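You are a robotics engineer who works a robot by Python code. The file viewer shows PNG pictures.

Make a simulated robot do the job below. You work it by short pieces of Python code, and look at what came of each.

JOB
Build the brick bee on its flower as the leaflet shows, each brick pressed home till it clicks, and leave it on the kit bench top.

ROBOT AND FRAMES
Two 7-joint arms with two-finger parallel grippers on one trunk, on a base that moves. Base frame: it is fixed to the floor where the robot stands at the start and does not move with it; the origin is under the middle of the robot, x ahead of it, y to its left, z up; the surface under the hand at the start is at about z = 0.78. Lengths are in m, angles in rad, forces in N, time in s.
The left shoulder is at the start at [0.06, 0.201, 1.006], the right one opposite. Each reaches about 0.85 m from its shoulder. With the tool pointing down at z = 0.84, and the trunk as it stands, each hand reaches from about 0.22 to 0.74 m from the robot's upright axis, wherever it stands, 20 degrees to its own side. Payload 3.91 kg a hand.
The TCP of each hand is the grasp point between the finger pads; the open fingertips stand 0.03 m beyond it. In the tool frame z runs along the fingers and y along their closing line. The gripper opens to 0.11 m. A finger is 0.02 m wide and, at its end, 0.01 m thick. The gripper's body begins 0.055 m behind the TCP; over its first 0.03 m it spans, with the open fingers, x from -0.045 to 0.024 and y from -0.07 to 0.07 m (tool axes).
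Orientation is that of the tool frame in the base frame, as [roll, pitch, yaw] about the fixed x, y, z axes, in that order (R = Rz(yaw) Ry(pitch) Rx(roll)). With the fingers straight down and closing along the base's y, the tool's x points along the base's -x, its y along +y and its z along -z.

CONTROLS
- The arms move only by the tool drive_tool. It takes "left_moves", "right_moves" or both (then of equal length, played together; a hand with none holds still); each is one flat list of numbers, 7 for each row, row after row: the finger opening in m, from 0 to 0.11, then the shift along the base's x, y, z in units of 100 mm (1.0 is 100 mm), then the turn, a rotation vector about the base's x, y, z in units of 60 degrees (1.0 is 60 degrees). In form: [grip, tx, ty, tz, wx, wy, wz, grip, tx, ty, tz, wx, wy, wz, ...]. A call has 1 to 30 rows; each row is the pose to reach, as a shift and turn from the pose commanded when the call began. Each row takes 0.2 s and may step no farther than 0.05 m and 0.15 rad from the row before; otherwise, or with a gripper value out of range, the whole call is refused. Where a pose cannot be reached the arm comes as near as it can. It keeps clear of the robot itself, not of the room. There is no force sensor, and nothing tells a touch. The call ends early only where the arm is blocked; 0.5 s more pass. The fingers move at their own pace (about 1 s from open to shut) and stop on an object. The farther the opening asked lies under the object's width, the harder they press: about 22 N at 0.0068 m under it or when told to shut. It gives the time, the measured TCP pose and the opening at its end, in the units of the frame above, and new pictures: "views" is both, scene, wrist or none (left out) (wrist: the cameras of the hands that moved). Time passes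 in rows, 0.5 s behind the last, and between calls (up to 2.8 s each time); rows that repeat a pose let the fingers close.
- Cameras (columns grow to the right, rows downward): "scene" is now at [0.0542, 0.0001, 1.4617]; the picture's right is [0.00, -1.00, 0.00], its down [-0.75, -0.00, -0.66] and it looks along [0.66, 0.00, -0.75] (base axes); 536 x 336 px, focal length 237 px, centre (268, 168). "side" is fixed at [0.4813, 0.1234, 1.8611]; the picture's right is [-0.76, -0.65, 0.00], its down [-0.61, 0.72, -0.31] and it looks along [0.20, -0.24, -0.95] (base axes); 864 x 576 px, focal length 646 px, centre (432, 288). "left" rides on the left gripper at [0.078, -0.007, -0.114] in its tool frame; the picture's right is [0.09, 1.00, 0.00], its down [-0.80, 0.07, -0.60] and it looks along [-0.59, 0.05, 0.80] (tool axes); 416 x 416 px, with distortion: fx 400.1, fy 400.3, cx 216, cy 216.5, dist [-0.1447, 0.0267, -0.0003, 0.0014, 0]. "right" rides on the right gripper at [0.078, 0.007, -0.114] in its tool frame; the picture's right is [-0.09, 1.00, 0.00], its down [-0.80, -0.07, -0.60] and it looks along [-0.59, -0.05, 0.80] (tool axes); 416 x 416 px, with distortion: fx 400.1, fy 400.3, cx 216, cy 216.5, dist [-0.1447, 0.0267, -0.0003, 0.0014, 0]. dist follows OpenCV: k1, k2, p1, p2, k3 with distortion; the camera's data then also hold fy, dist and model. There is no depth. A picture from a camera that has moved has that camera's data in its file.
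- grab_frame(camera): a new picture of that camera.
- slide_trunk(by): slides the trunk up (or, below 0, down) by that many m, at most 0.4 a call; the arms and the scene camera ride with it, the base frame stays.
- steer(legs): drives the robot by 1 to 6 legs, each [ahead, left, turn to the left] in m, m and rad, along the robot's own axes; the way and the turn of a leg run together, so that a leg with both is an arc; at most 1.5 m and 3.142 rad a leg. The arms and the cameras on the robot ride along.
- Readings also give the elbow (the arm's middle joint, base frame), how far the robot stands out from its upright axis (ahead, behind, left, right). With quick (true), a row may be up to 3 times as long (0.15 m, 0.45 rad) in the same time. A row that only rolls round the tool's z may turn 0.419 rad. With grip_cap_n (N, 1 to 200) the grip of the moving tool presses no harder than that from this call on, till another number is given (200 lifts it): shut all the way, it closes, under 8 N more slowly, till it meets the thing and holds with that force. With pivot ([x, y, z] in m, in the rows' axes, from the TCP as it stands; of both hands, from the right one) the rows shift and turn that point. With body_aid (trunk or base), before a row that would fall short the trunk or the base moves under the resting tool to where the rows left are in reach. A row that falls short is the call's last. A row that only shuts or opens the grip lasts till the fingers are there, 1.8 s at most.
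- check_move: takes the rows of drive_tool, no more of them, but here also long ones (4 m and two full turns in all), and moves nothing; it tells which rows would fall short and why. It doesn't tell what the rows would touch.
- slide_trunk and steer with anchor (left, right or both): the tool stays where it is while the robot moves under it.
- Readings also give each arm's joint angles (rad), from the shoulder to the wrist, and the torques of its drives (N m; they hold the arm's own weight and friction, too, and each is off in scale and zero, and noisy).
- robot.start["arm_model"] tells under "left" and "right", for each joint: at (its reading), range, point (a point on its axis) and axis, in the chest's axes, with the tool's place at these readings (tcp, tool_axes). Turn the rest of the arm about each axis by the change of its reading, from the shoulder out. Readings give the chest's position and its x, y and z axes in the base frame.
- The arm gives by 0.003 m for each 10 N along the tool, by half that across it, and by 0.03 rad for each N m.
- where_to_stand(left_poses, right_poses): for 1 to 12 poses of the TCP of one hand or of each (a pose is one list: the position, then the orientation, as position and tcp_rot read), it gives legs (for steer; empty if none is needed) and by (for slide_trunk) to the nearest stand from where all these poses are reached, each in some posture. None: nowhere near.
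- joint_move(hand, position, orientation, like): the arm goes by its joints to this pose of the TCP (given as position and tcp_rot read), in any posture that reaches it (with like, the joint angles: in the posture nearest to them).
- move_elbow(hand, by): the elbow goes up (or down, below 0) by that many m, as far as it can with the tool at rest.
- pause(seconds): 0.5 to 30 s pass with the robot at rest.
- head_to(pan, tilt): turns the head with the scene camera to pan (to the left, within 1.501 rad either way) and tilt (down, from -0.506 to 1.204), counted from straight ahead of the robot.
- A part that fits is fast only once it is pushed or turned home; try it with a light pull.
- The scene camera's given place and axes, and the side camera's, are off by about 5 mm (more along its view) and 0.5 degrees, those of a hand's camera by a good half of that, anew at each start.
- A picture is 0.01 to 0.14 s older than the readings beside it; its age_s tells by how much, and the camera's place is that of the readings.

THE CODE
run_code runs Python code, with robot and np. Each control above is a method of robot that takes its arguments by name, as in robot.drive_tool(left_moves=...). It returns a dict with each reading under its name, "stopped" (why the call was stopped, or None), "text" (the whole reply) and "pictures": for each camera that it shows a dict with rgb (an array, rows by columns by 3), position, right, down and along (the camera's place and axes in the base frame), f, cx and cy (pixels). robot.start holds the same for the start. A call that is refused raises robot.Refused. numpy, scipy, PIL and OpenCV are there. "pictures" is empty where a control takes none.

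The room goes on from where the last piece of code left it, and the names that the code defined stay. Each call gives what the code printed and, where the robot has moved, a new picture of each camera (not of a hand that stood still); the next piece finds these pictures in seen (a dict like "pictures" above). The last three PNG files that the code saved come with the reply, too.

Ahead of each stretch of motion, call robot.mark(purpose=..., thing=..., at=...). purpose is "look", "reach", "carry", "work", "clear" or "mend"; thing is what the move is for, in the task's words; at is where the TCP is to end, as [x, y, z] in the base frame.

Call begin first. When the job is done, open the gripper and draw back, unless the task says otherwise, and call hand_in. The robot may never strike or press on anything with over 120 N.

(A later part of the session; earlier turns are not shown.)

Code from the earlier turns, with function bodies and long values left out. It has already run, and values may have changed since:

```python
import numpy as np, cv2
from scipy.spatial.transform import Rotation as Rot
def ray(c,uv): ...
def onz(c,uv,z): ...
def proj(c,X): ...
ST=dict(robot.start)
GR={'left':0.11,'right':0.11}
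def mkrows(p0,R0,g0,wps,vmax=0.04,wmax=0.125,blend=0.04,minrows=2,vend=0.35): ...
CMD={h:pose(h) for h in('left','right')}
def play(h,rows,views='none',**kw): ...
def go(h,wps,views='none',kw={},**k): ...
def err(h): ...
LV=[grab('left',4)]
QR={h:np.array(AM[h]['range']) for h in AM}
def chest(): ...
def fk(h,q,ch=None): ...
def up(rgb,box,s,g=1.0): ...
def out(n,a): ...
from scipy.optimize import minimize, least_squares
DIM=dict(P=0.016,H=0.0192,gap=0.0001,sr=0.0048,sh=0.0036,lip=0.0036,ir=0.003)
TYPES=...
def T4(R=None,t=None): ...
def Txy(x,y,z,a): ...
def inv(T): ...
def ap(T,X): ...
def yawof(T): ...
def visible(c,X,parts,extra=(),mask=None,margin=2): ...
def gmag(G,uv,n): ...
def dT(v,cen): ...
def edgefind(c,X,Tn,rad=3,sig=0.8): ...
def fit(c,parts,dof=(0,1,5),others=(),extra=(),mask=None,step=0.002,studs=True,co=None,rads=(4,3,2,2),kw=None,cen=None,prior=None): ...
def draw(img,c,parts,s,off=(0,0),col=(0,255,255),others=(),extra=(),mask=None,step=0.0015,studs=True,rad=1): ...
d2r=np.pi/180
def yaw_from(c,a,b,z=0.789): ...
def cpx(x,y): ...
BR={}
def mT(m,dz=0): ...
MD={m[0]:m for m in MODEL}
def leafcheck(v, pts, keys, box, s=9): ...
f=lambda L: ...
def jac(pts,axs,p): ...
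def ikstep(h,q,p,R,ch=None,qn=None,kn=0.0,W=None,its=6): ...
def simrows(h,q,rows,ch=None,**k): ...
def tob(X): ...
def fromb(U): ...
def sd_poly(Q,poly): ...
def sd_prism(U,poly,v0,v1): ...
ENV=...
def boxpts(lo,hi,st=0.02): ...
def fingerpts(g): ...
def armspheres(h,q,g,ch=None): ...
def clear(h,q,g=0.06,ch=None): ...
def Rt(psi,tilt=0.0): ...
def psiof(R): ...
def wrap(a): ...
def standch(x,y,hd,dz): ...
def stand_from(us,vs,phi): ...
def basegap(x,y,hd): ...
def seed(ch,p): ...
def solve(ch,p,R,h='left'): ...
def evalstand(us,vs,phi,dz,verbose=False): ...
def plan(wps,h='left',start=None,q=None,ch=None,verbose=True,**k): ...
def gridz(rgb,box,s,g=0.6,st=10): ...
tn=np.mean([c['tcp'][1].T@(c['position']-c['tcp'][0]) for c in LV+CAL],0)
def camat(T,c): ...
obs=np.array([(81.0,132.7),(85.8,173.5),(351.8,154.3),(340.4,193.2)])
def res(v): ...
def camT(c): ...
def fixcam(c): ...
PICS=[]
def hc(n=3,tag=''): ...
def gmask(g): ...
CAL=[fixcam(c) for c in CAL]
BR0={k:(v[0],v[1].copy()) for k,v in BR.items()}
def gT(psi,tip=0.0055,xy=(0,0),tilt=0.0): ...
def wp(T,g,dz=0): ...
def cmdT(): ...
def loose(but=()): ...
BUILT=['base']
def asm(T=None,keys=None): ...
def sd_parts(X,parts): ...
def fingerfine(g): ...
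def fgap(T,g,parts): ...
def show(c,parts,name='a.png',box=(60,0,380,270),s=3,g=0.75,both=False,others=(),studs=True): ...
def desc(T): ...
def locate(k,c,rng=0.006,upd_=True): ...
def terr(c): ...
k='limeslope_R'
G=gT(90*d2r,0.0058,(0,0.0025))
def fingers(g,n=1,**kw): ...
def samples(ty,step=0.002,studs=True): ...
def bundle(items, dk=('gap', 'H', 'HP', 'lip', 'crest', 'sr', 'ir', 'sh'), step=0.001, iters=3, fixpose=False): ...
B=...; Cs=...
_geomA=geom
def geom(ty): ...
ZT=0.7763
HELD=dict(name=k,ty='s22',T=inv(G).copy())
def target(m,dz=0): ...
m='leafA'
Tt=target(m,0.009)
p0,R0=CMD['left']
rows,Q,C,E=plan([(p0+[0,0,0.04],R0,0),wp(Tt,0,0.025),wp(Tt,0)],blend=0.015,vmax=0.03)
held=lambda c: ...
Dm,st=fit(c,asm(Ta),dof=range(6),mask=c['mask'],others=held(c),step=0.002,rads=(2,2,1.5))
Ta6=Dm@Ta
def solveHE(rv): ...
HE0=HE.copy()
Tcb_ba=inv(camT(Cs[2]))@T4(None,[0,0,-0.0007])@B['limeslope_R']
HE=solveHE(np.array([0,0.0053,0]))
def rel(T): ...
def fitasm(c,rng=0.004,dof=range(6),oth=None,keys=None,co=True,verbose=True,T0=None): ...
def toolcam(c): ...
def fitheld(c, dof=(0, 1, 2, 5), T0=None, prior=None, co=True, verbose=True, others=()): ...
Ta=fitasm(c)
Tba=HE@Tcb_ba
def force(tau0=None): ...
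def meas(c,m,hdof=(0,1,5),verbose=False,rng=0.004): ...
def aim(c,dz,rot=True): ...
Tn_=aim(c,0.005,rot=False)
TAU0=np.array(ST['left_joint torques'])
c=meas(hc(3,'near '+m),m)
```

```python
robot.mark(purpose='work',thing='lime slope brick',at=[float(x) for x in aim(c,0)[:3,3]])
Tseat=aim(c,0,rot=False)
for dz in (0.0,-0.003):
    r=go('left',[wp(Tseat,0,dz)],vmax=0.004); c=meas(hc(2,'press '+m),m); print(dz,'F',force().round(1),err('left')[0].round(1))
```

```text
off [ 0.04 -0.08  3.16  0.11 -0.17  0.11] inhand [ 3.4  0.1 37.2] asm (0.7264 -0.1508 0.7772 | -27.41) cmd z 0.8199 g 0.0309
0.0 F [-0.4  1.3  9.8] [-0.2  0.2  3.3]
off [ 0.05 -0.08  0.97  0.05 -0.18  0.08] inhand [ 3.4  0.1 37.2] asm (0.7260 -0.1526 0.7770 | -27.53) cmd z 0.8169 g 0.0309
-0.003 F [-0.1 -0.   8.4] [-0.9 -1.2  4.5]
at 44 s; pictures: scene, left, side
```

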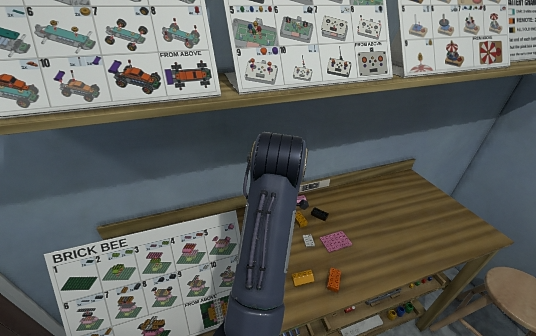

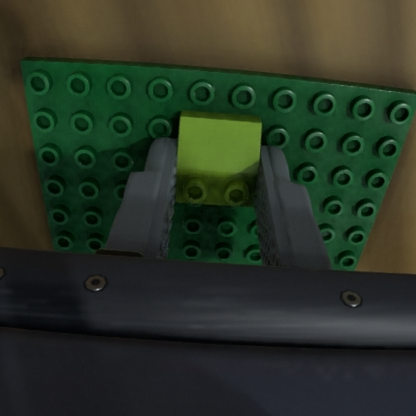

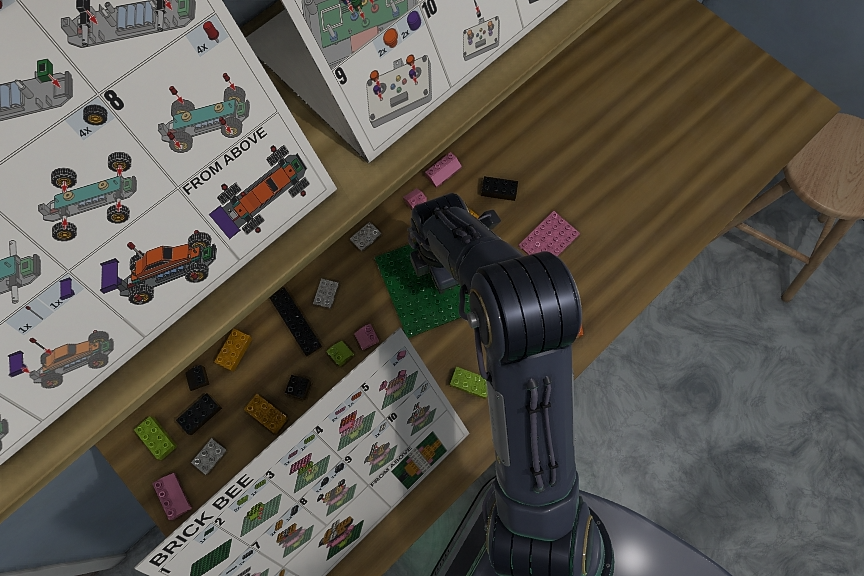

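```python
for dz in (-0.0055,-0.008):
    r=go('left',[wp(Tseat,0,dz)],vmax=0.004); c=meas(hc(2,'press '+m),m); print(dz,'F',force().round(1),err('left')[0].round(1))
```

```text
off [ 0.06 -0.07  0.26  0.1  -0.17  0.04] inhand [ 3.4  0.1 37.2] asm (0.7271 -0.1532 0.7764 | -27.45) cmd z 0.8144 g 0.0309
-0.0055 F [-0.2  2.2 14.7] [-0.1 -0.6  6.9]
off [ 0.05 -0.07  0.26  0.11 -0.18  0.07] inhand [ 3.4  0.1 37.2] asm (0.7271 -0.1532 0.7764 | -27.45) cmd z 0.8119 g 0.0309
-0.008 F [-1.   2.8 22.1] [-0.1 -0.6  9.4]
at 46 s; pictures: scene, side
```

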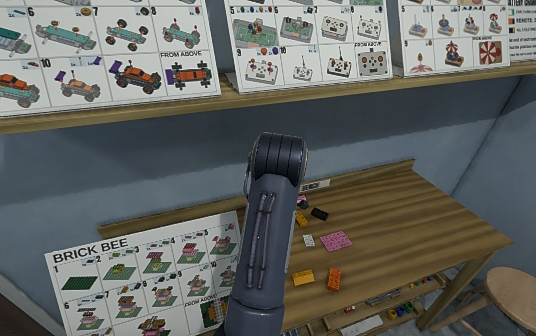

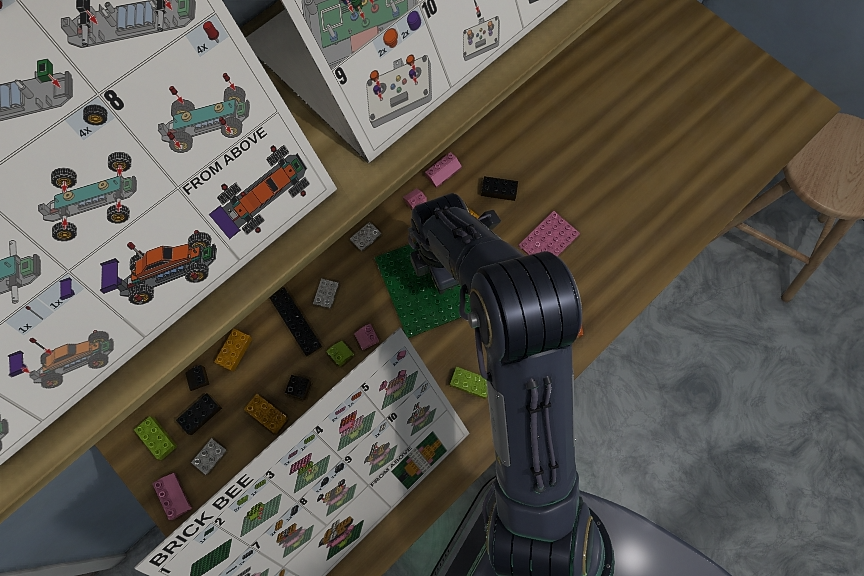

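```python
r=go('left',[wp(Tseat,0,0.003)],vmax=0.006); c=meas(hc(2,'pull '+m),m); print('F',force().round(1),err('left')[0].round(1))
```

```text
off [-0.23 -0.64  2.38  0.32  1.02  0.34] inhand [ 3.4  0.1 37.2] asm (0.7267 -0.1519 0.7762 | -27.82) cmd z 0.8229 g 0.0309
F [ 0.  -0.5 -1.8] [-1.1 -0.5  0. ]
at 47 s; pictures: scene, side
```

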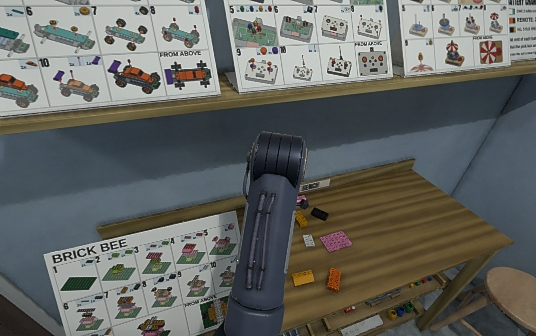

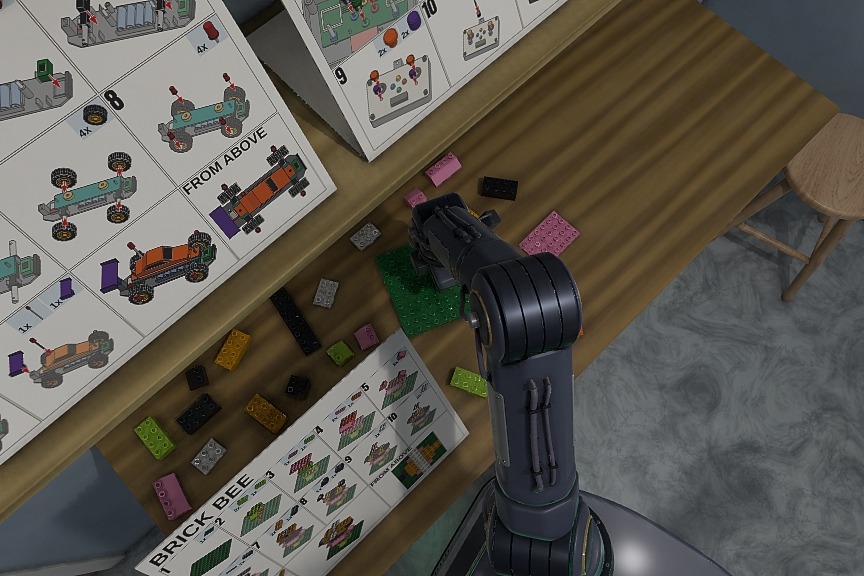

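```python
for cc in PICS[-6:]:
    print(cc['tag'],terr(cc)); Ta=fitasm(cc); fitheld(cc,dof=range(6))
A=PICS[-2]; Bp=PICS[-1]
a=up(A['rgb'],(0,30,416,200),3.5,0.75); draw(a,A,asm(A['Ta']),3.5,(0,30),mask=A['mask'],others=held(A),step=0.003,rad=0.8)
b=up(Bp['rgb'],(0,30,416,200),3.5,0.75); draw(b,Bp,asm(Bp['Ta']),3.5,(0,30),mask=A['mask'],others=held(Bp),step=0.003,rad=0.8)
out('a.png',np.vstack([a,b]))
out('b.png',np.hstack([up(x['rgb'],(160,80,280,160),5,0.7) for x in (PICS[-4],A,Bp)]))
```

```text
near leafA (array([-0.6, -0.8,  0.6]), array([0.1 , 0.08, 0.08]))
asm (0.7251 -0.1522 0.7770 | -27.49) tilt [ 0.04 -0.06] n 1485 rms 0.19 inl 0.93 sd [0.02 0.02 0.04 0.09 0.07 0.03]
held [ 3.37  0.1  37.14] rot [ 0.09 -0.09  0.07] n 233 rms 0.20 inl 0.88 sd [0.08 0.14 0.16 0.89 0.48 0.55]
press leafA (array([0.6, 0.5, 4. ]), array([ 0.08, -0.06,  0.28]))
asm (0.7264 -0.1508 0.7772 | -27.41) tilt [ 0.02 -0.13] n 1460 rms 0.19 inl 0.93 sd [0.02 0.02 0.04 0.09 0.07 0.03]
held [ 3.35  0.1  37.06] rot [ 0.03 -0.36  0.05] n 233 rms 0.21 inl 0.88 sd [0.09 0.14 0.16 0.9  0.49 0.56]
press leafA (array([ 0.2, -1.1,  4.6]), array([-0.03,  0.05,  0.15]))
asm (0.7260 -0.1526 0.7770 | -27.53) tilt [ 0.1  -0.07] n 1427 rms 0.19 inl 0.95 sd [0.02 0.02 0.04 0.09 0.07 0.03]
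held [ 3.29  0.02 37.22] rot [ 0.35 -0.31  0.24] n 232 rms 0.21 inl 0.89 sd [0.09 0.15 0.17 0.93 0.5  0.58]
press leafA (array([ 1.3, -1.8,  5.8]), array([-0.  , -0.03,  0.23]))
asm (0.7271 -0.1532 0.7764 | -27.45) tilt [ 0.04 -0.05] n 1411 rms 0.19 inl 0.94 sd [0.02 0.02 0.04 0.1  0.07 0.03]
held [ 3.3   0.01 37.18] rot [ 0.37 -0.32  0.27] n 232 rms 0.20 inl 0.88 sd [0.09 0.15 0.17 0.97 0.5  0.59]
press leafA (array([ 1.3, -1.8,  8.3]), array([-0.  , -0.03,  0.22]))
asm (0.7271 -0.1532 0.7764 | -27.45) tilt [ 0.05 -0.05] n 1411 rms 0.19 inl 0.94 sd [0.02 0.02 0.04 0.1  0.07 0.03]
held [ 3.3   0.03 37.19] rot [ 0.33 -0.31  0.22] n 232 rms 0.21 inl 0.88 sd [0.09 0.14 0.17 0.93 0.51 0.58]
pull leafA (array([ 0.1, -0.6, -0.6]), array([0.02, 0.02, 0.13]))
asm (0.7267 -0.1519 0.7762 | -27.82) tilt [-0.86  0.68] n 1439 rms 0.26 inl 0.64 sd [0.04 0.04 0.08 0.18 0.14 0.05]
held [ 3.29 -0.03 37.19] rot [ 0.47 -0.32  0.3 ] n 232 rms 0.21 inl 0.89 sd [0.09 0.15 0.17 0.98 0.51 0.6 ]
at 47 s; pictures: a.png, b.png
```

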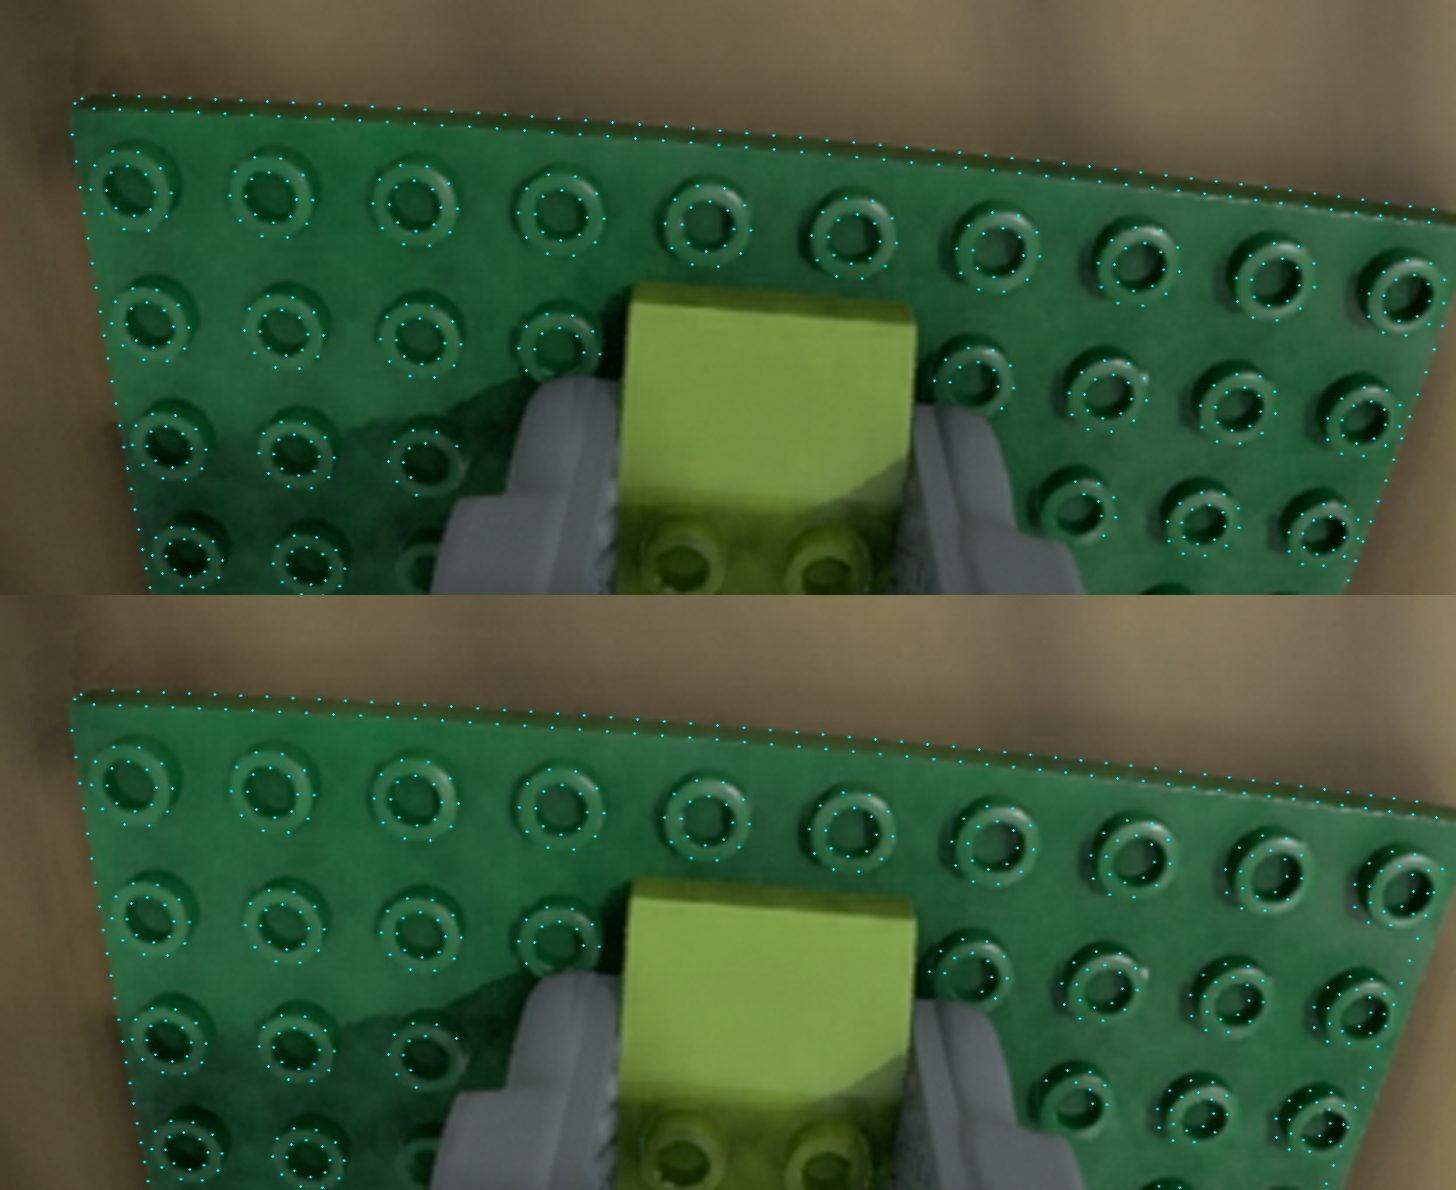

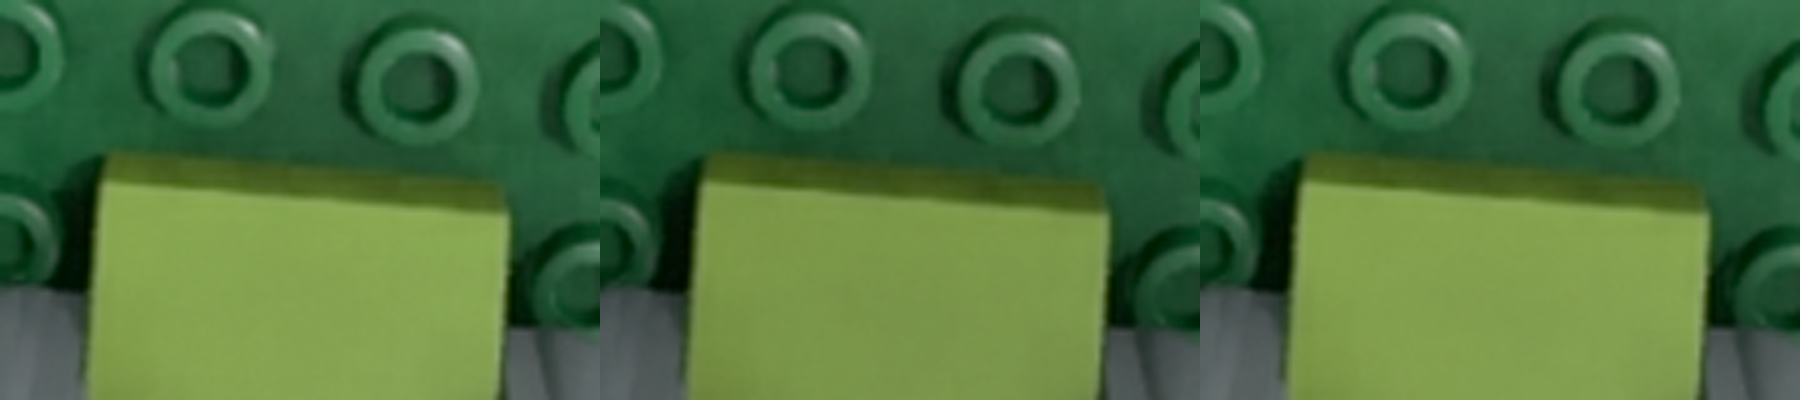

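```python
LIB7=r'''
def held(c): return [(HELD['ty'],c['tool']@HELD['T'])] if HELD else []
def fitasm(c,rng=0.004,dof=range(6),oth=None,keys=None,co=True,verbose=True,T0=None,dzs=(0,0.002,-0.002)):
    oth=held(c) if oth is None else oth; T0=BR['green'][1] if T0 is None else T0; best=None
    for dz in dzs:
        T1=T4(None,[0,0,dz])@T0
        Dm,st=fit(c,asm(T1,keys),mask=c['mask'],others=oth,co=dict(rng=rng,st=0.00075,arng=0.02,ast=0.01) if co else None,step=0.0025,rads=(3,2)); Ta=Dm@T1
        Dm,st=fit(c,asm(Ta,keys),dof=(0,1,2,5),mask=c['mask'],others=oth,step=0.0025,rads=(3,2.5,2)); Ta=Dm@Ta
        if best is None or st['inl']>best[0]: best=(st['inl'],Ta)
    Ta=best[1]
    Dm,st=fit(c,asm(Ta,keys),dof=dof,mask=c['mask'],others=oth,step=0.0015,rads=(2.5,2,1.5,1.5),prior={3:2.0,4:2.0}); Ta=Dm@Ta; c['asmst']=(st['n'],round(st['rms'],2),round(st['inl'],2))
    if verbose: print('asm',desc(Ta),'tilt',(Ta[:2,2]/d2r).round(2),'n',st['n'],'rms %.2f inl %.2f'%(st['rms'],st['inl']),'sd',st['sd'].round(2))
    return Ta
def meas(c,m,hdof=(0,1,5),verbose=False,rng=0.004,like=None,**kw):
    T0=None if like is None else c['tool']@inv(like['tool'])@like['Ta']
    Ta=fitasm(c,verbose=verbose,rng=rng,T0=T0,**kw); oth=[(t,inv(c['tool'])@T) for t,T in asm(Ta)]
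    Th=fitheld(c,dof=hdof,verbose=verbose,others=oth); seat=Ta@mT(MD[m]); Tb=c['tool']@Th
    c['Ta']=Ta; c['Th']=Th; c['off']=inv(seat)@Tb; c['seat']=seat; c['Tb']=Tb
    print(c['tag'],'off',rel(c['off']),'inhand',(Th[:3,3]*1e3).round(1),'asm',desc(Ta),c['asmst'],'g',c['g'])
    return c
def options(k,m,psis,tilts=(0,),tip=0.0062,xy=(0,0),gopen=None):
    ty,T=BR[k]; q0=np.array(ST['left_joint angles'])
    for ps in psis:
        for tl in tilts:
            G=gT(ps*d2r,tip,xy,tl*d2r); Tg=T@G; w=(TYPES[ty][0] if abs(abs(ps)-90)<1 else TYPES[ty][1])*0.016; g=gopen or w+0.018
            q,e=solve(chest(),Tg[:3,3],Tg[:3,:3]); s='psi %d tilt %d pick psiW %.0f e%.3f %s q4 %.2f q7 %.2f fg %.1f'%(ps,tl,psiof(Tg)/d2r,e,clear('left',q,g),q[3],q[6],fgap(Tg,g,loose([k])+asm()))
            for mm in m:
                Tp=BR['green'][1]@mT(MD[mm])@G; q,e=solve(chest(),Tp[:3,3],Tp[:3,:3])
                s+=' | %s psiW %.0f e%.3f %s q7 %.2f fg %.1f'%(mm,psiof(Tp)/d2r,e,clear('left',q,w+0.01),q[6],fgap(Tp,w+0.008,asm()))
            print(s)
'''
open('lib7.py','w').write(LIB7); exec(LIB7)
meas(PICS[-1],m,like=PICS[-2],dzs=(0,-0.002))
BUILT.append('leafA'); ENV['leaflet']=([(0.056,0.776),(0.066,0.776),(0.221,1.034),(0.212,1.040)],0.003,0.430)
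options('lime24_R',['stem1'],(90,-90),(0,6,12))
```

```text
pull leafA off [ 0.07 -0.03  0.22  0.17 -0.15  0.07] inhand [ 3.4  0.1 37.2] asm (0.7259 -0.1521 0.7785 | -27.54) (1413, np.float64(0.19), 0.94) g 0.0309
psi 90 tilt 0 pick psiW -70 e0.000 (0.0104, 'leaflet', 'hand') q4 2.39 q7 -0.12 fg 41.3 | stem1 psiW 62 e0.000 (0.0647, 'leaflet', 'fore2') q7 1.80 fg 2.0
psi 90 tilt 6 pick psiW -70 e0.000 (0.0002, 'leaflet', 'hand') q4 2.45 q7 -0.21 fg 43.7 | stem1 psiW 62 e0.000 (0.0722, 'shelf', 'elbow') q7 1.93 fg 2.0
psi 90 tilt 12 pick psiW -70 e0.000 (-0.0012, 'leaflet', 'hand') q4 2.51 q7 -0.51 fg 46.1 | stem1 psiW 62 e0.000 (0.0761, 'shelf', 'elbow') q7 2.06 fg 1.9
psi -90 tilt 0 pick psiW 110 e0.001 (0.0039, 'leaflet', 'hand') q4 2.39 q7 2.97 fg 41.3 | stem1 psiW -118 e0.000 (0.0647, 'leaflet', 'fore2') q7 -1.35 fg 2.0
psi -90 tilt 6 pick psiW 110 e0.002 (0.0122, 'leaflet', 'hand') q4 2.32 q7 2.97 fg 39.1 | stem1 psiW -118 e0.000 (0.0508, 'leaflet', 'fore2') q7 -1.50 fg 2.0
psi -90 tilt 12 pick psiW 110 e0.002 (0.0209, 'leaflet', 'hand') q4 2.25 q7 2.97 fg 37.1 | stem1 psiW -118 e0.000 (0.0392, 'leaflet', 'fore2') q7 -1.65 fg 1.9
at 47 s; pictures: none, as the robot has not moved
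```

```python
def release(Tseat,w,thing,lift=0.03,gopen=None):
    g=gopen or w+0.012; p,R=Tseat[:3,3],Tseat[:3,:3]
    robot.mark(purpose='clear',thing=thing,at=[float(x) for x in p+[0,0,lift]])
    rows=[(p+[0,0,0.0002],R,GR['left']),(p+[0,0,0.0002],R,GR['left']),(p+[0,0,0.0002],R,g),(p+[0,0,lift*0.35],R,g),(p+[0,0,lift],R,g)]
    r=play('left',rows); HELD.clear(); return r
BR['green'][1]=Txy(0.7263,-0.1524,ZT,-27.5*d2r)
k='lime24_R'; G=gT(90*d2r,0.0055); Tg=BR[k][1]@G; st0=(Tseat[:3,3]+[0,0,0.03],Tseat[:3,:3],0.044)
Tp=T4(None,[-0.004,-0.008,0.045])@Tg
mid=(np.array([0.60,-0.135,0.872]),Rt(-45*d2r),0.07)
rows,Q,C,E=plan([mid,wp(Tp,0.084)],start=st0); print([c_[0] for c_ in C])
rows2,Q2,C2,E2=plan([wp(Tg,0.084)],start=rows[-1],q=Q[-1],vmax=0.015); print([c_[0] for c_ in C2])
```

```text
rows 20 ikerr 0.0000 minclear (0.0143, 'leaflet', 'hand') at 19 end (0.0143, 'leaflet', 'hand') q [ 0.38  0.01 -0.34  2.37 -0.48  0.58 -0.13] lim 0.29 j 4
[0.0869, 0.0882, 0.089, 0.0833, 0.0788, 0.0755, 0.073, 0.0695, 0.0653, 0.0609, 0.0562, 0.0527, 0.0503, 0.0491, 0.0488, 0.0442, 0.034, 0.0243, 0.0173, 0.0143]
rows 5 ikerr 0.0000 minclear (0.0086, 'leaflet', 'hand') at 2 end (0.0107, 'leaflet', 'hand') q [ 0.45  0.19 -0.39  2.39 -0.49  0.36 -0.17] lim 0.26 j 4
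[0.0131, 0.0108, 0.0086, 0.0093, 0.0107]
at 47 s; pictures: none, as the robot has not moved
```

```python
release(Tseat,0.032,'lime slope brick')
robot.mark(purpose='reach',thing='lime 2x4 brick',at=[float(x) for x in Tg[:3,3]])
r=go('left',[mid,wp(Tp,0.084)]); print(err('left'),ST['left_joint angles'],clear('left',np.array(ST['left_joint angles']),0.084))
c=hc(3,'pre '+k); print(terr(c)); locate(k,c)
a=up(c['rgb'],(0,0,416,280),2.5,0.75); draw(a,c,loose()+asm(),2.5,mask=c['mask'],step=0.003)
edge=fromb(np.linspace([0.0598,0.004,0.778],[0.213,0.004,1.036],30)); ok=visible(c,edge,[])
for u in proj(c,edge[ok]): cv2.circle(a,(int(u[0]*2.5),int(u[1]*2.5)),2,(255,0,0),-1)
out('a.png',a)
```

```text
(array([-0.3795, -0.8014,  1.8   ]), array([0.1193, 0.0068, 0.0375])) [0.36, 0.007, -0.363, 2.363, -0.482, 0.59, -0.133] (0.0133, 'leaflet', 'hand')
(array([ 0.3,  0.4, -0.4]), array([ 0.26, -0.11,  0.04]))
lime24_R moved [-0.9  0.5] 0.1 (0.5532 -0.0685 0.7763 | -160.12) n 435 rms 0.30 inl 0.91 | z free (0.5535 -0.0689 0.7749 | -160.13) 0.19 0.96
at 53 s; pictures: scene, left, side, a.png
```

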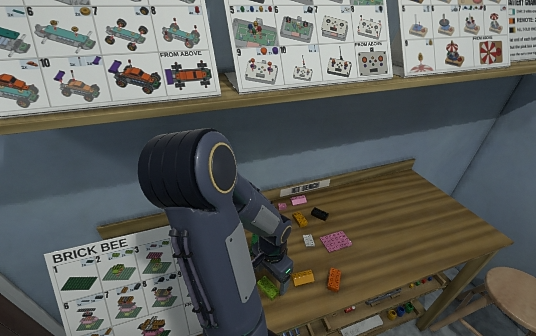

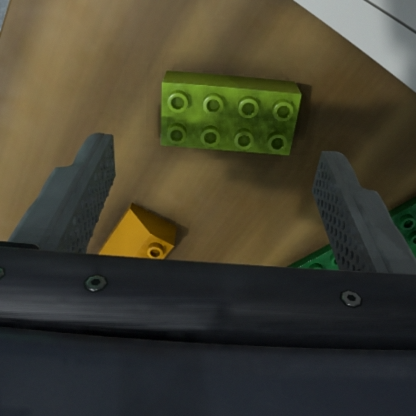

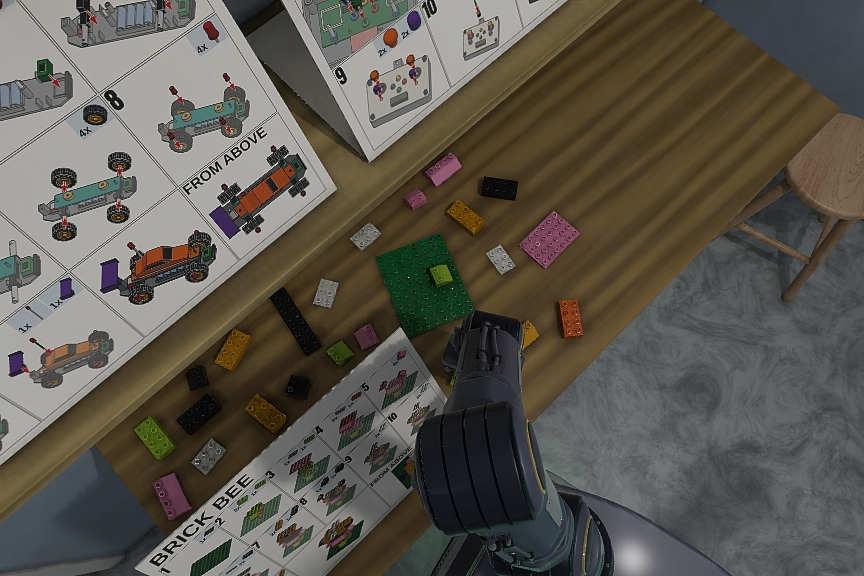

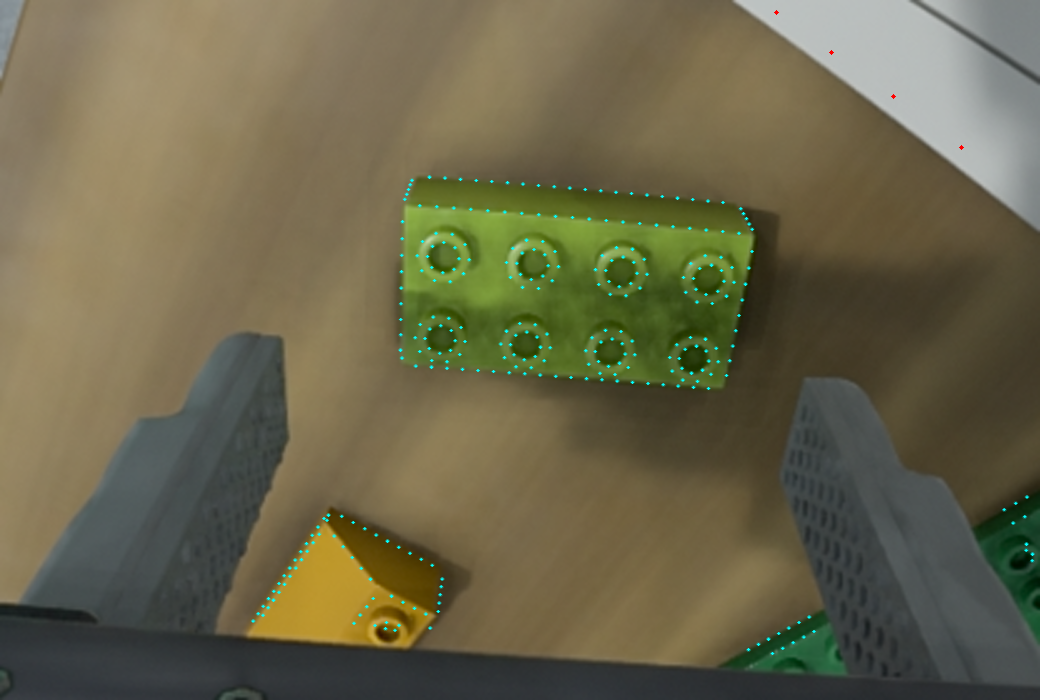

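```python
LVf=[fixcam(c_) for c_ in LV]
fl=lambda x,y,y0=150:(416-x/3.5,416-(y0+y/3.5))
OB=[(LVf[1],fl(1363,360)),(LVf[1],fl(1333,930)),(LVf[2],fl(1428,300)),(LVf[2],fl(1388,930)),(LVf[5],fl(1426,852)),(LVf[5],fl(1452,560)),(c,(735/2.5,0)),(c,(1040/2.5,232/2.5)),(CAL[1],(1216/3,126/3))]
def lres(x):
    a=fromb([x[0],x[1],0.778]); b=fromb([x[2],x[3],1.035]); d=(b-a)/np.linalg.norm(b-a); r=[]
    for cc,uv in OB:
        v=ray(cc,uv)[0]; n=np.cross(v,d); r.append((a-cc['position'])@n/np.linalg.norm(n))
    return np.array(r)*1e3
s=least_squares(lres,[0.06,0.004,0.213,0.004]); print(s.x,s.fun.round(1))
xl=s.x; a=fromb([xl[0],xl[1],0.778]); b=fromb([xl[2],xl[3],1.035])
print('bottom left',tob(onz(LVf[4],fl(57,871),0.779)),'bottom right',tob(onz(LVf[5],fl(1426,852),0.779)))
bl=onz(LVf[4],fl(57,871),0.779); br=onz(LVf[5],fl(1426,852),0.779); n=np.cross(bl-br,b-a); n/=np.linalg.norm(n)
def onplane(cc,uv): v=ray(cc,uv)[0]; return cc['position']+v*((a-cc['position'])@n)/(v@n)
print('top edge',tob(onplane(LVf[0],fl(160,75,130))),tob(onplane(LVf[0],fl(450,68,130))),tob(onplane(LVf[1],fl(200,6))), 'left edge',tob(onplane(LVf[4],fl(26,260))))
```

```text
[0.0564 0.0028 0.206  0.002 ] [ 0.5  0.1 -0.6 -0.   0.4 -0.3 -0.1 -0.   0. ]
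bottom left [0.0598 0.4248 0.779 ] bottom right [0.0609 0.0014 0.779 ]
top edge [0.2096 0.3412 1.0427] [0.21   0.2979 1.0432] [0.2094 0.1761 1.0416] left edge [0.1061 0.4236 0.8653]
at 53 s; pictures: none, as the robot has not moved
```

```python
ENV['leaflet']=([(0.055,0.776),(0.063,0.776),(0.215,1.040),(0.208,1.044)],0.002,0.425); ENV['foot']=([(0.056,0.77),(0.254,0.77),(0.254,0.781),(0.056,0.781)],0.002,0.425)
Tg=BR[k][1]@G
for tl in (0,-4):
    Tg_=BR[k][1]@gT(90*d2r,0.0055,(0,0),tl*d2r)
    rows2,Q2,C2,E2=plan([wp(Tg_,0.084)],vmax=0.012); print([c_[0] for c_ in C2])
    for qq in Q2[[1,3,-1]]:
        X,r_,nm=armspheres('left',qq,0.084); d=sd_prism(tob(X),*ENV['leaflet'])-r_; i=d.argmin(); p,R,*_=fk('left',qq); print('  ',nm[i],R.T@(X[i]-p),tob(X[i]))
```

```text
rows 6 ikerr 0.0000 minclear (0.009, 'leaflet', 'hand') at 2 end (0.0122, 'leaflet', 'hand') q [ 0.43  0.19 -0.41  2.39 -0.48  0.35 -0.17] lim 0.26 j 4
[0.0123, 0.0104, 0.009, 0.0104, 0.0129, 0.0122]
   hand [ 0.025  0.07  -0.115] [ 0.1645 -0.0084  0.957 ]
   hand [ 0.025  0.07  -0.115] [ 0.1653 -0.0046  0.9378]
   hand [ 0.025   0.0525 -0.115 ] [ 0.1501 -0.0102  0.9268]
rows 6 ikerr 0.0000 minclear (0.0134, 'leaflet', 'hand') at 0 end (0.0216, 'leaflet', 'hand') q [ 0.41  0.22 -0.39  2.35 -0.48  0.45 -0.14] lim 0.29 j 4
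[0.0134, 0.0134, 0.0141, 0.0169, 0.02, 0.0216]
   hand [ 0.025  0.07  -0.115] [ 0.166  -0.0114  0.9577]
   hand [ 0.025  0.07  -0.115] [ 0.1688 -0.0115  0.9394]
   hand [ 0.025  0.07  -0.115] [ 0.1703 -0.0116  0.9289]
at 53 s; pictures: none, as the robot has not moved
```

```python
LIB8=r'''
def grasp(k,G,gopen,bias=(0,0,0),vmax=0.02,kw={}):
    Tg=BR[k][1]@G; Tg[:3,3]+=bias; rows=mkrows(*CMD['left'],GR['left'],[wp(Tg,gopen)],vmax=vmax); rows=[(p,R,gopen) for p,R,g in rows]
    rows+=[(Tg[:3,3],Tg[:3,:3],gopen),(Tg[:3,3],Tg[:3,:3],0.0)]
    r=play('left',rows,**kw); c=hc(3,'grip '+k); print('width',c['g'],'terr',terr(c))
    HELD.clear(); HELD.update(name=k,ty=BR[k][0],T=inv(G).copy(),G=G); del BR[k]
    best=None
    for dz in (0,0.0015,-0.0015):
        T0=T4(None,[-0.55*dz,0,dz])@HELD['T']; ct=toolcam(c); ty=HELD['ty']
        Dm,st=fit(ct,[(ty,T0)],mask=c['mask'],co=dict(rng=0.003,st=0.0005,arng=0.0,ast=0.02),step=0.001,rads=(3,2)); T=Dm@T0
        Dm,st=fit(ct,[(ty,T)],dof=(0,1,2,5),mask=c['mask'],step=0.001,rads=(2.5,2,1.5,1.5)); T=Dm@T
        if best is None or st['inl']>best[0]['inl']: best=(st,T)
    st,T=best; print('planned',(HELD['T'][:3,3]*1e3).round(1),'seen',(T[:3,3]*1e3).round(2),'rms %.2f inl %.2f'%(st['rms'],st['inl']),st['sd'].round(2),'table z %.4f'%(c['tool']@T)[2,3])
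    HELD['T']=T; fitheld(c,dof=range(6)); return c
def target(m,dz=0): return BR['green'][1]@mT(MD[m],dz)@inv(HELD['T'])
def heldgap(rows,skip=0):
    V=geom(HELD['ty'])[0]; B=boxpts(V.min(0),V.max(0),0.006); B=B[B[:,2]<0.004]; parts=loose()+asm(); o=[]
    for p,R,g in rows:
        T=T4(R,p); o.append(round(1000*min(sd_parts(ap(T@HELD['T'],B),parts).min(),sd_parts(ap(T,fingerpts(ST['left_gripper_width'])),parts).min(),0.099)))
    return o
def carry(m,via,hover=0.008,side=(0,0),above=0.022,run=True,thing=None,minc=0.008,**k):
    Tt=BR['green'][1]@T4(None,[side[0],side[1],0])@mT(MD[m],hover)@inv(HELD['T']); kk=dict(blend=0.015,vmax=0.035); kk.update(k)
    rows=mkrows(*CMD['left'],0,list(via)+[wp(Tt,0,above),wp(Tt,0)],**kk); w=ST['left_gripper_width']
    Q,E=simrows('left',np.array(ST['left_joint angles']),rows); C=[clear('left',q,w) for q in Q]; i=int(np.argmin([x[0] for x in C])); hg=heldgap(rows)
    lim=np.minimum(Q-QR['left'][:,0],QR['left'][:,1]-Q).min()
    print('rows',len(rows),'ikerr %.4f'%E.max(),'minclear',C[i],i,'q',Q[-1].round(2),'lim %.2f'%lim,'gaps',hg)
    if not run or E.max()>0.002 or C[i][0]<minc or min(hg[2:-1])<3: print('NOT RUN'); return None
    robot.mark(purpose='carry',thing=thing or HELD['name'],at=[float(x) for x in target(m)[:3,3]])
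    r=play('left',rows); print('dq',(np.array(ST['left_joint angles'])-Q[-1]).round(2))
    c=hc(3,'hover '+m); return meas(c,m,hdof=(0,1,2,5),verbose=True)
'''
open('lib8.py','w').write(LIB8); exec(LIB8)
c=grasp(k,G,0.084,vmax=0.015)
p0,R0=CMD['left']; m='stem1'
c=carry(m,[(p0+[0,-0.012,0.035],R0,0),(np.array([0.61,-0.135,0.86]),Rt(-45*d2r),0)],side=(0,0.002),above=0.024,thing='lime 2x4 brick')
if c: show(c,asm(c['Ta'])+[(HELD['ty'],c['Tb'])],box=(0,0,416,280),s=3)
```

```text
width 0.0629 terr (array([ 0.3, -0.1,  0.8]), array([ 0.05,  0.2 , -0.22]))
planned [ 0.   0.  35.5] seen [-1.35  0.1  35.43] rms 0.27 inl 0.79 [0.08 0.04 0.14 0.14] table z 0.7772
held [-1.48  0.33 35.79] rot [-0.6   0.54 -0.22] n 565 rms 0.28 inl 0.78 sd [0.1  0.09 0.15 0.47 0.31 0.29]
rows 22 ikerr 0.0000 minclear (0.0119, 'leaflet', 'hand') 0 q [ 0.37  0.52 -0.68  1.69  0.17  0.74  1.48] lim 0.28 gaps [44, 31, 21, 22, 25, 29, 37, 37, 36, 34, 24, 19, 14, 13, 13, 12, 12, 11, 10, 10, 2, 2]
NOT RUN
at 56 s; pictures: scene, left, side
```

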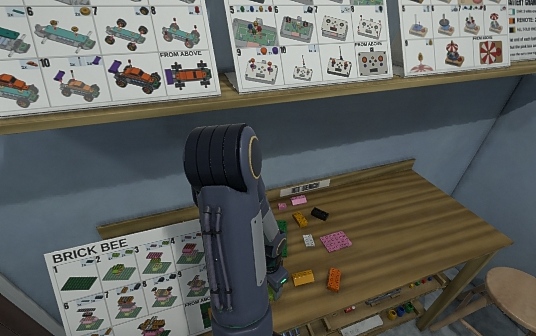

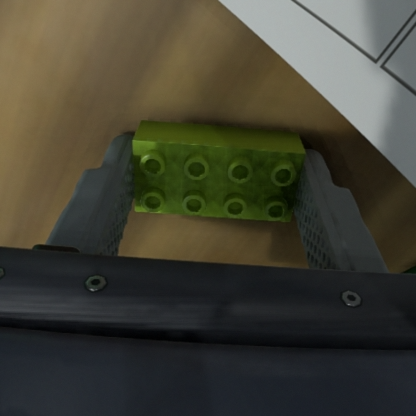

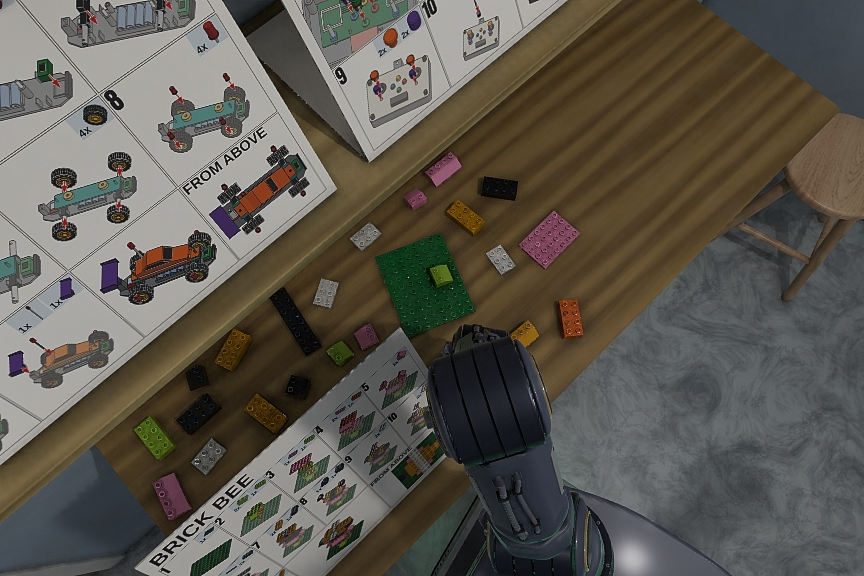

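```python
c=carry(m,[(p0+[0,-0.012,0.035],R0,0),(np.array([0.61,-0.135,0.86]),Rt(-45*d2r),0)],side=(0,0.0035),above=0.024,thing='lime 2x4 brick')
if c: show(c,asm(c['Ta'])+[(HELD['ty'],c['Tb'])],box=(0,0,416,280),s=3)
```

```text
rows 22 ikerr 0.0000 minclear (0.0119, 'leaflet', 'hand') 0 q [ 0.37  0.52 -0.68  1.69  0.17  0.74  1.48] lim 0.28 gaps [44, 31, 21, 22, 25, 29, 37, 37, 36, 34, 24, 19, 14, 13, 13, 12, 12, 11, 10, 10, 4, 4]
dq [ 0.02 -0.02  0.03  0.   -0.04  0.    0.02]
asm (0.7261 -0.1527 0.7754 | -27.46) tilt [ 0.19 -0.02] n 1668 rms 0.24 inl 0.91 sd [0.02 0.02 0.04 0.07 0.07 0.03]
held [-1.25  0.14 35.3 ] rot [ 0.  0. -0.] n 534 rms 0.22 inl 0.94 sd [0.06 0.03 0.1  0.09]
hover stem1 off [-0.1   3.62  7.68  0.35  0.07 -0.14] inhand [-1.3  0.1 35.3] asm (0.7261 -0.1527 0.7754 | -27.46) (1668, np.float64(0.24), 0.91) g 0.0629
at 61 s; pictures: scene, left, side, a.png
```

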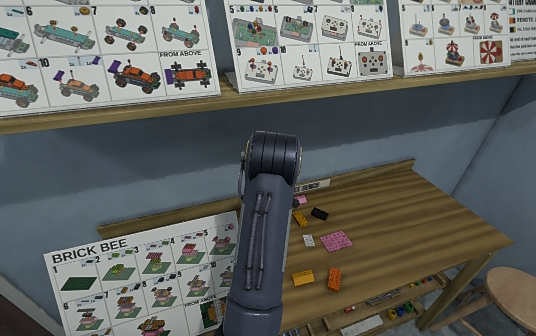

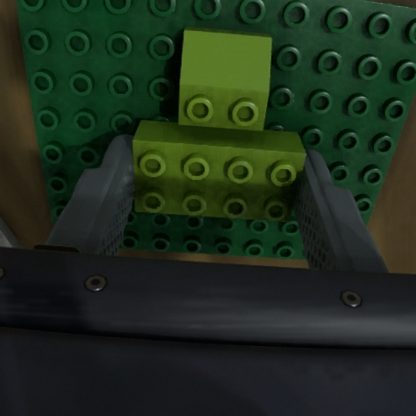

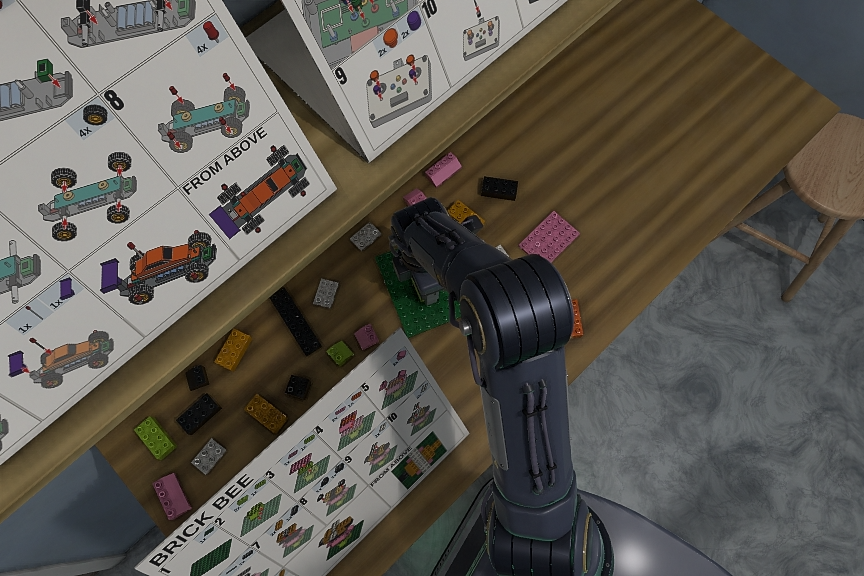

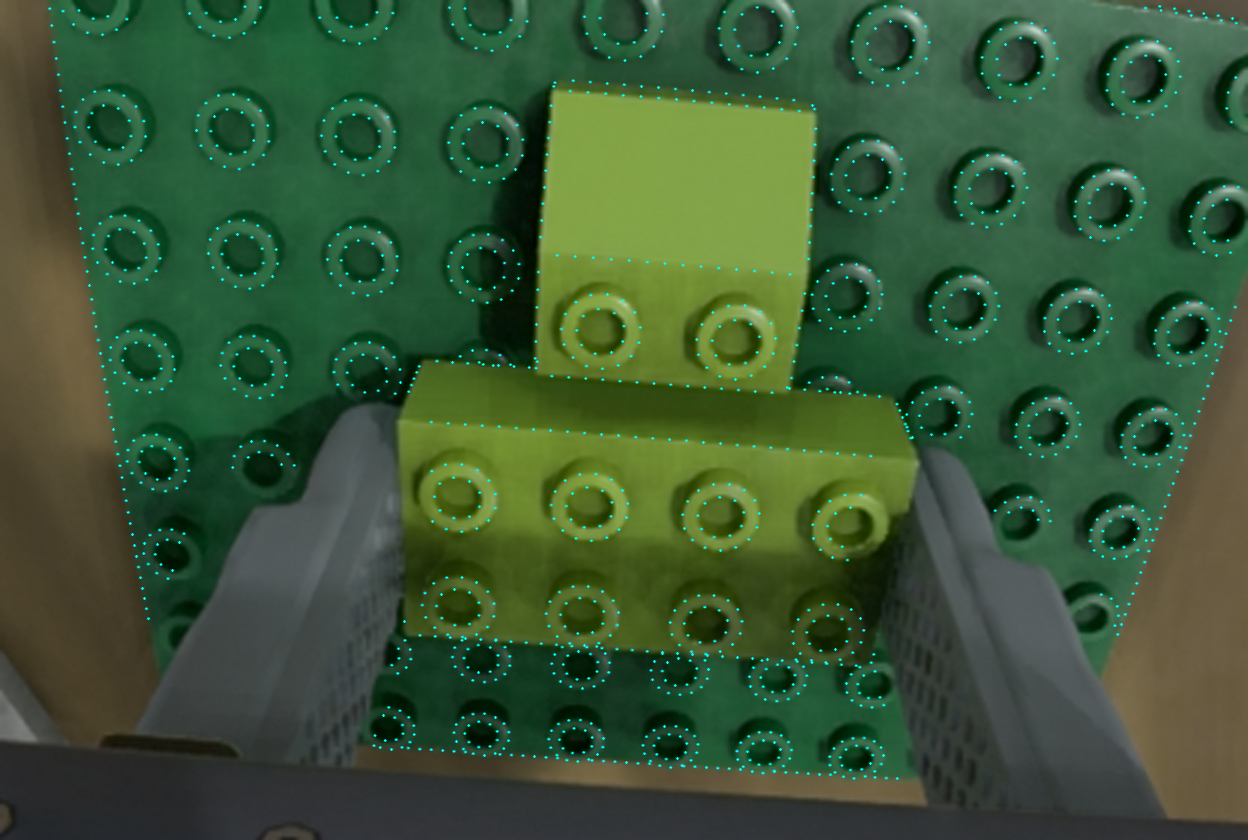

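```python
LIB9=r'''
JOB={}
def near(c,m,dz=0.0055,tol=0.55,rot=False,tries=3):
    global TAU0
    HELD['T']=c['Th']; BR['green'][1]=Txy(c['Ta'][0,3],c['Ta'][1,3],ZT,yawof(c['Ta']))
    for i in range(tries):
        o=c['off']; e=np.hypot(o[0,3],o[1,3])*1e3+abs(yawof(o))*25
        if e<tol: break
        r=go('left',[wp(aim(c,dz,rot=rot),0)],vmax=0.01); c=meas(hc(3,'near '+m),m,hdof=(0,1,5),dzs=(0,))
    TAU0=np.array(ST['left_joint torques']); o=c['off']; JOB.update(m=m,near=c,Tseat=aim(c,0,rot=False),ok=np.hypot(o[0,3],o[1,3])*1e3+abs(yawof(o))*25<tol*1.6); return c
def press(depth,thing=None,hdof=(0,1,2,5)):
    m=JOB['m']; Ts=JOB['Tseat']; robot.mark(purpose='work',thing=thing or HELD['name'],at=[float(x) for x in Ts[:3,3]])
    r=go('left',[wp(Ts,0,-depth)],vmax=0.004); c=meas(hc(2,'press '+m),m,hdof=hdof,dzs=(0,)); JOB['press']=c
    print('  depth',depth,'F',force().round(1),'deflection %.1f'%((c['tool'][2,3]-c['cmd'][2,3])*1e3)); return c
def pull(up_=0.003):
    m=JOB['m']; cp=JOB['press']; Ts=JOB['Tseat'].copy(); slip=cp['Th'][2,3]-HELD['T'][2,3]; Ts[2,3]+=slip if abs(slip)>0.0006 else 0; JOB['Trel']=Ts
    r=go('left',[wp(Ts,0,up_)],vmax=0.008); HELD['T']=cp['Th']; c=meas(hc(2,'pull '+m),m,like=cp,dzs=(0,-0.0015,-0.003),rng=0.003)
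    JOB['held']=abs(c['off'][2,3]-cp['off'][2,3])<0.0007; print('  plate rose %.1f'%((c['Ta'][2,3]-cp['Ta'][2,3])*1e3),'holds' if JOB['held'] else 'LOOSE?'); return c
def letgo(thing,lift=0.03,gopen=None):
    cp=JOB['press']; m=JOB['m']; BUILT.append(m); BR['green'][1]=0.5*(BR['green'][1]+Txy(cp['Ta'][0,3],cp['Ta'][1,3],ZT,yawof(cp['Ta']))); T=BR['green'][1]; BR['green'][1]=Txy(T[0,3],T[1,3],ZT,yawof(T))
    return release(JOB['Trel'],round(ST['left_gripper_width']+0.001,3),thing,lift,gopen)
'''
open('lib9.py','w').write(LIB9); exec(LIB9)
c=near(c,m)
if JOB['ok']: c=press(0.008,'lime 2x4 brick')
```

```text
near stem1 off [ 0.37  0.12  5.61  0.22  0.06 -0.17] inhand [-1.3  0.1 35.3] asm (0.7257 -0.1537 0.7767 | -27.49) (1572, np.float64(0.23), 0.93) g 0.0629
press stem1 off [ 0.07 -0.04  2.17 -0.18 -0.16  0.03] inhand [-1.3  0.1 35.3] asm (0.7276 -0.1526 0.7762 | -27.31) (1522, np.float64(0.24), 0.92) g 0.0629
  depth 0.008 F [-1.3  2.7 23.4] deflection 9.7
at 63 s; pictures: scene, left, side
```

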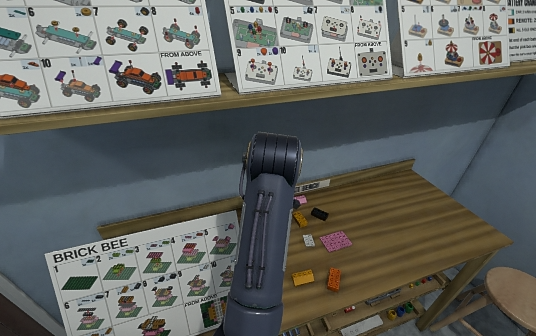

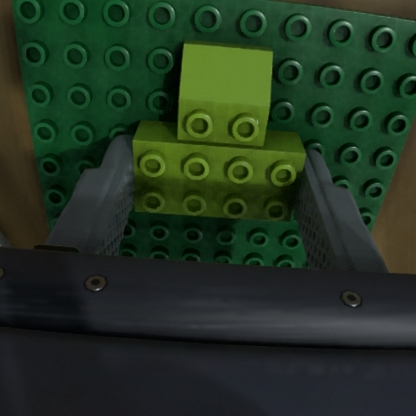

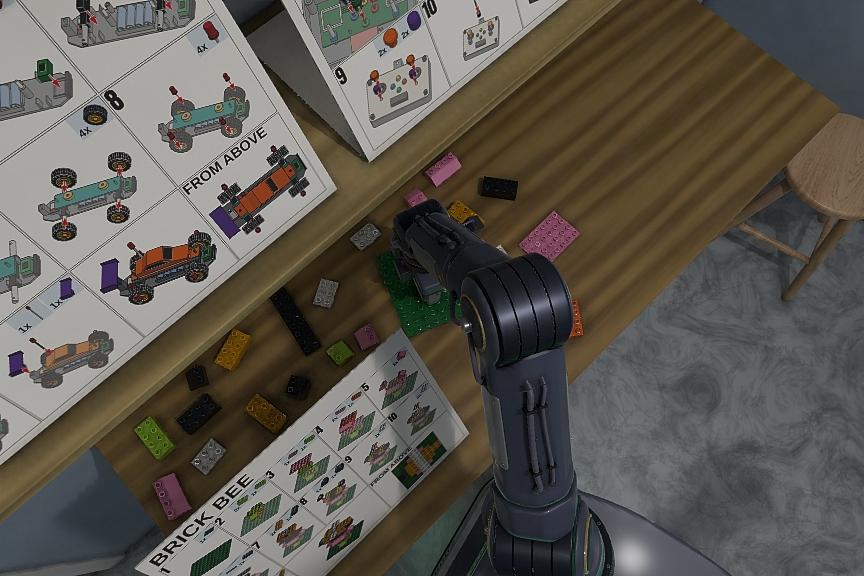

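```python
c=press(0.012,'lime 2x4 brick')
```

```text
press stem1 off [ 0.08 -0.04  2.15 -0.06 -0.12  0.02] inhand [-1.3  0.1 35.3] asm (0.7277 -0.1526 0.7762 | -27.31) (1523, np.float64(0.24), 0.92) g 0.0629
  depth 0.012 F [-0.2  2.9 34.7] deflection 13.6
at 64 s; pictures: scene, side
```

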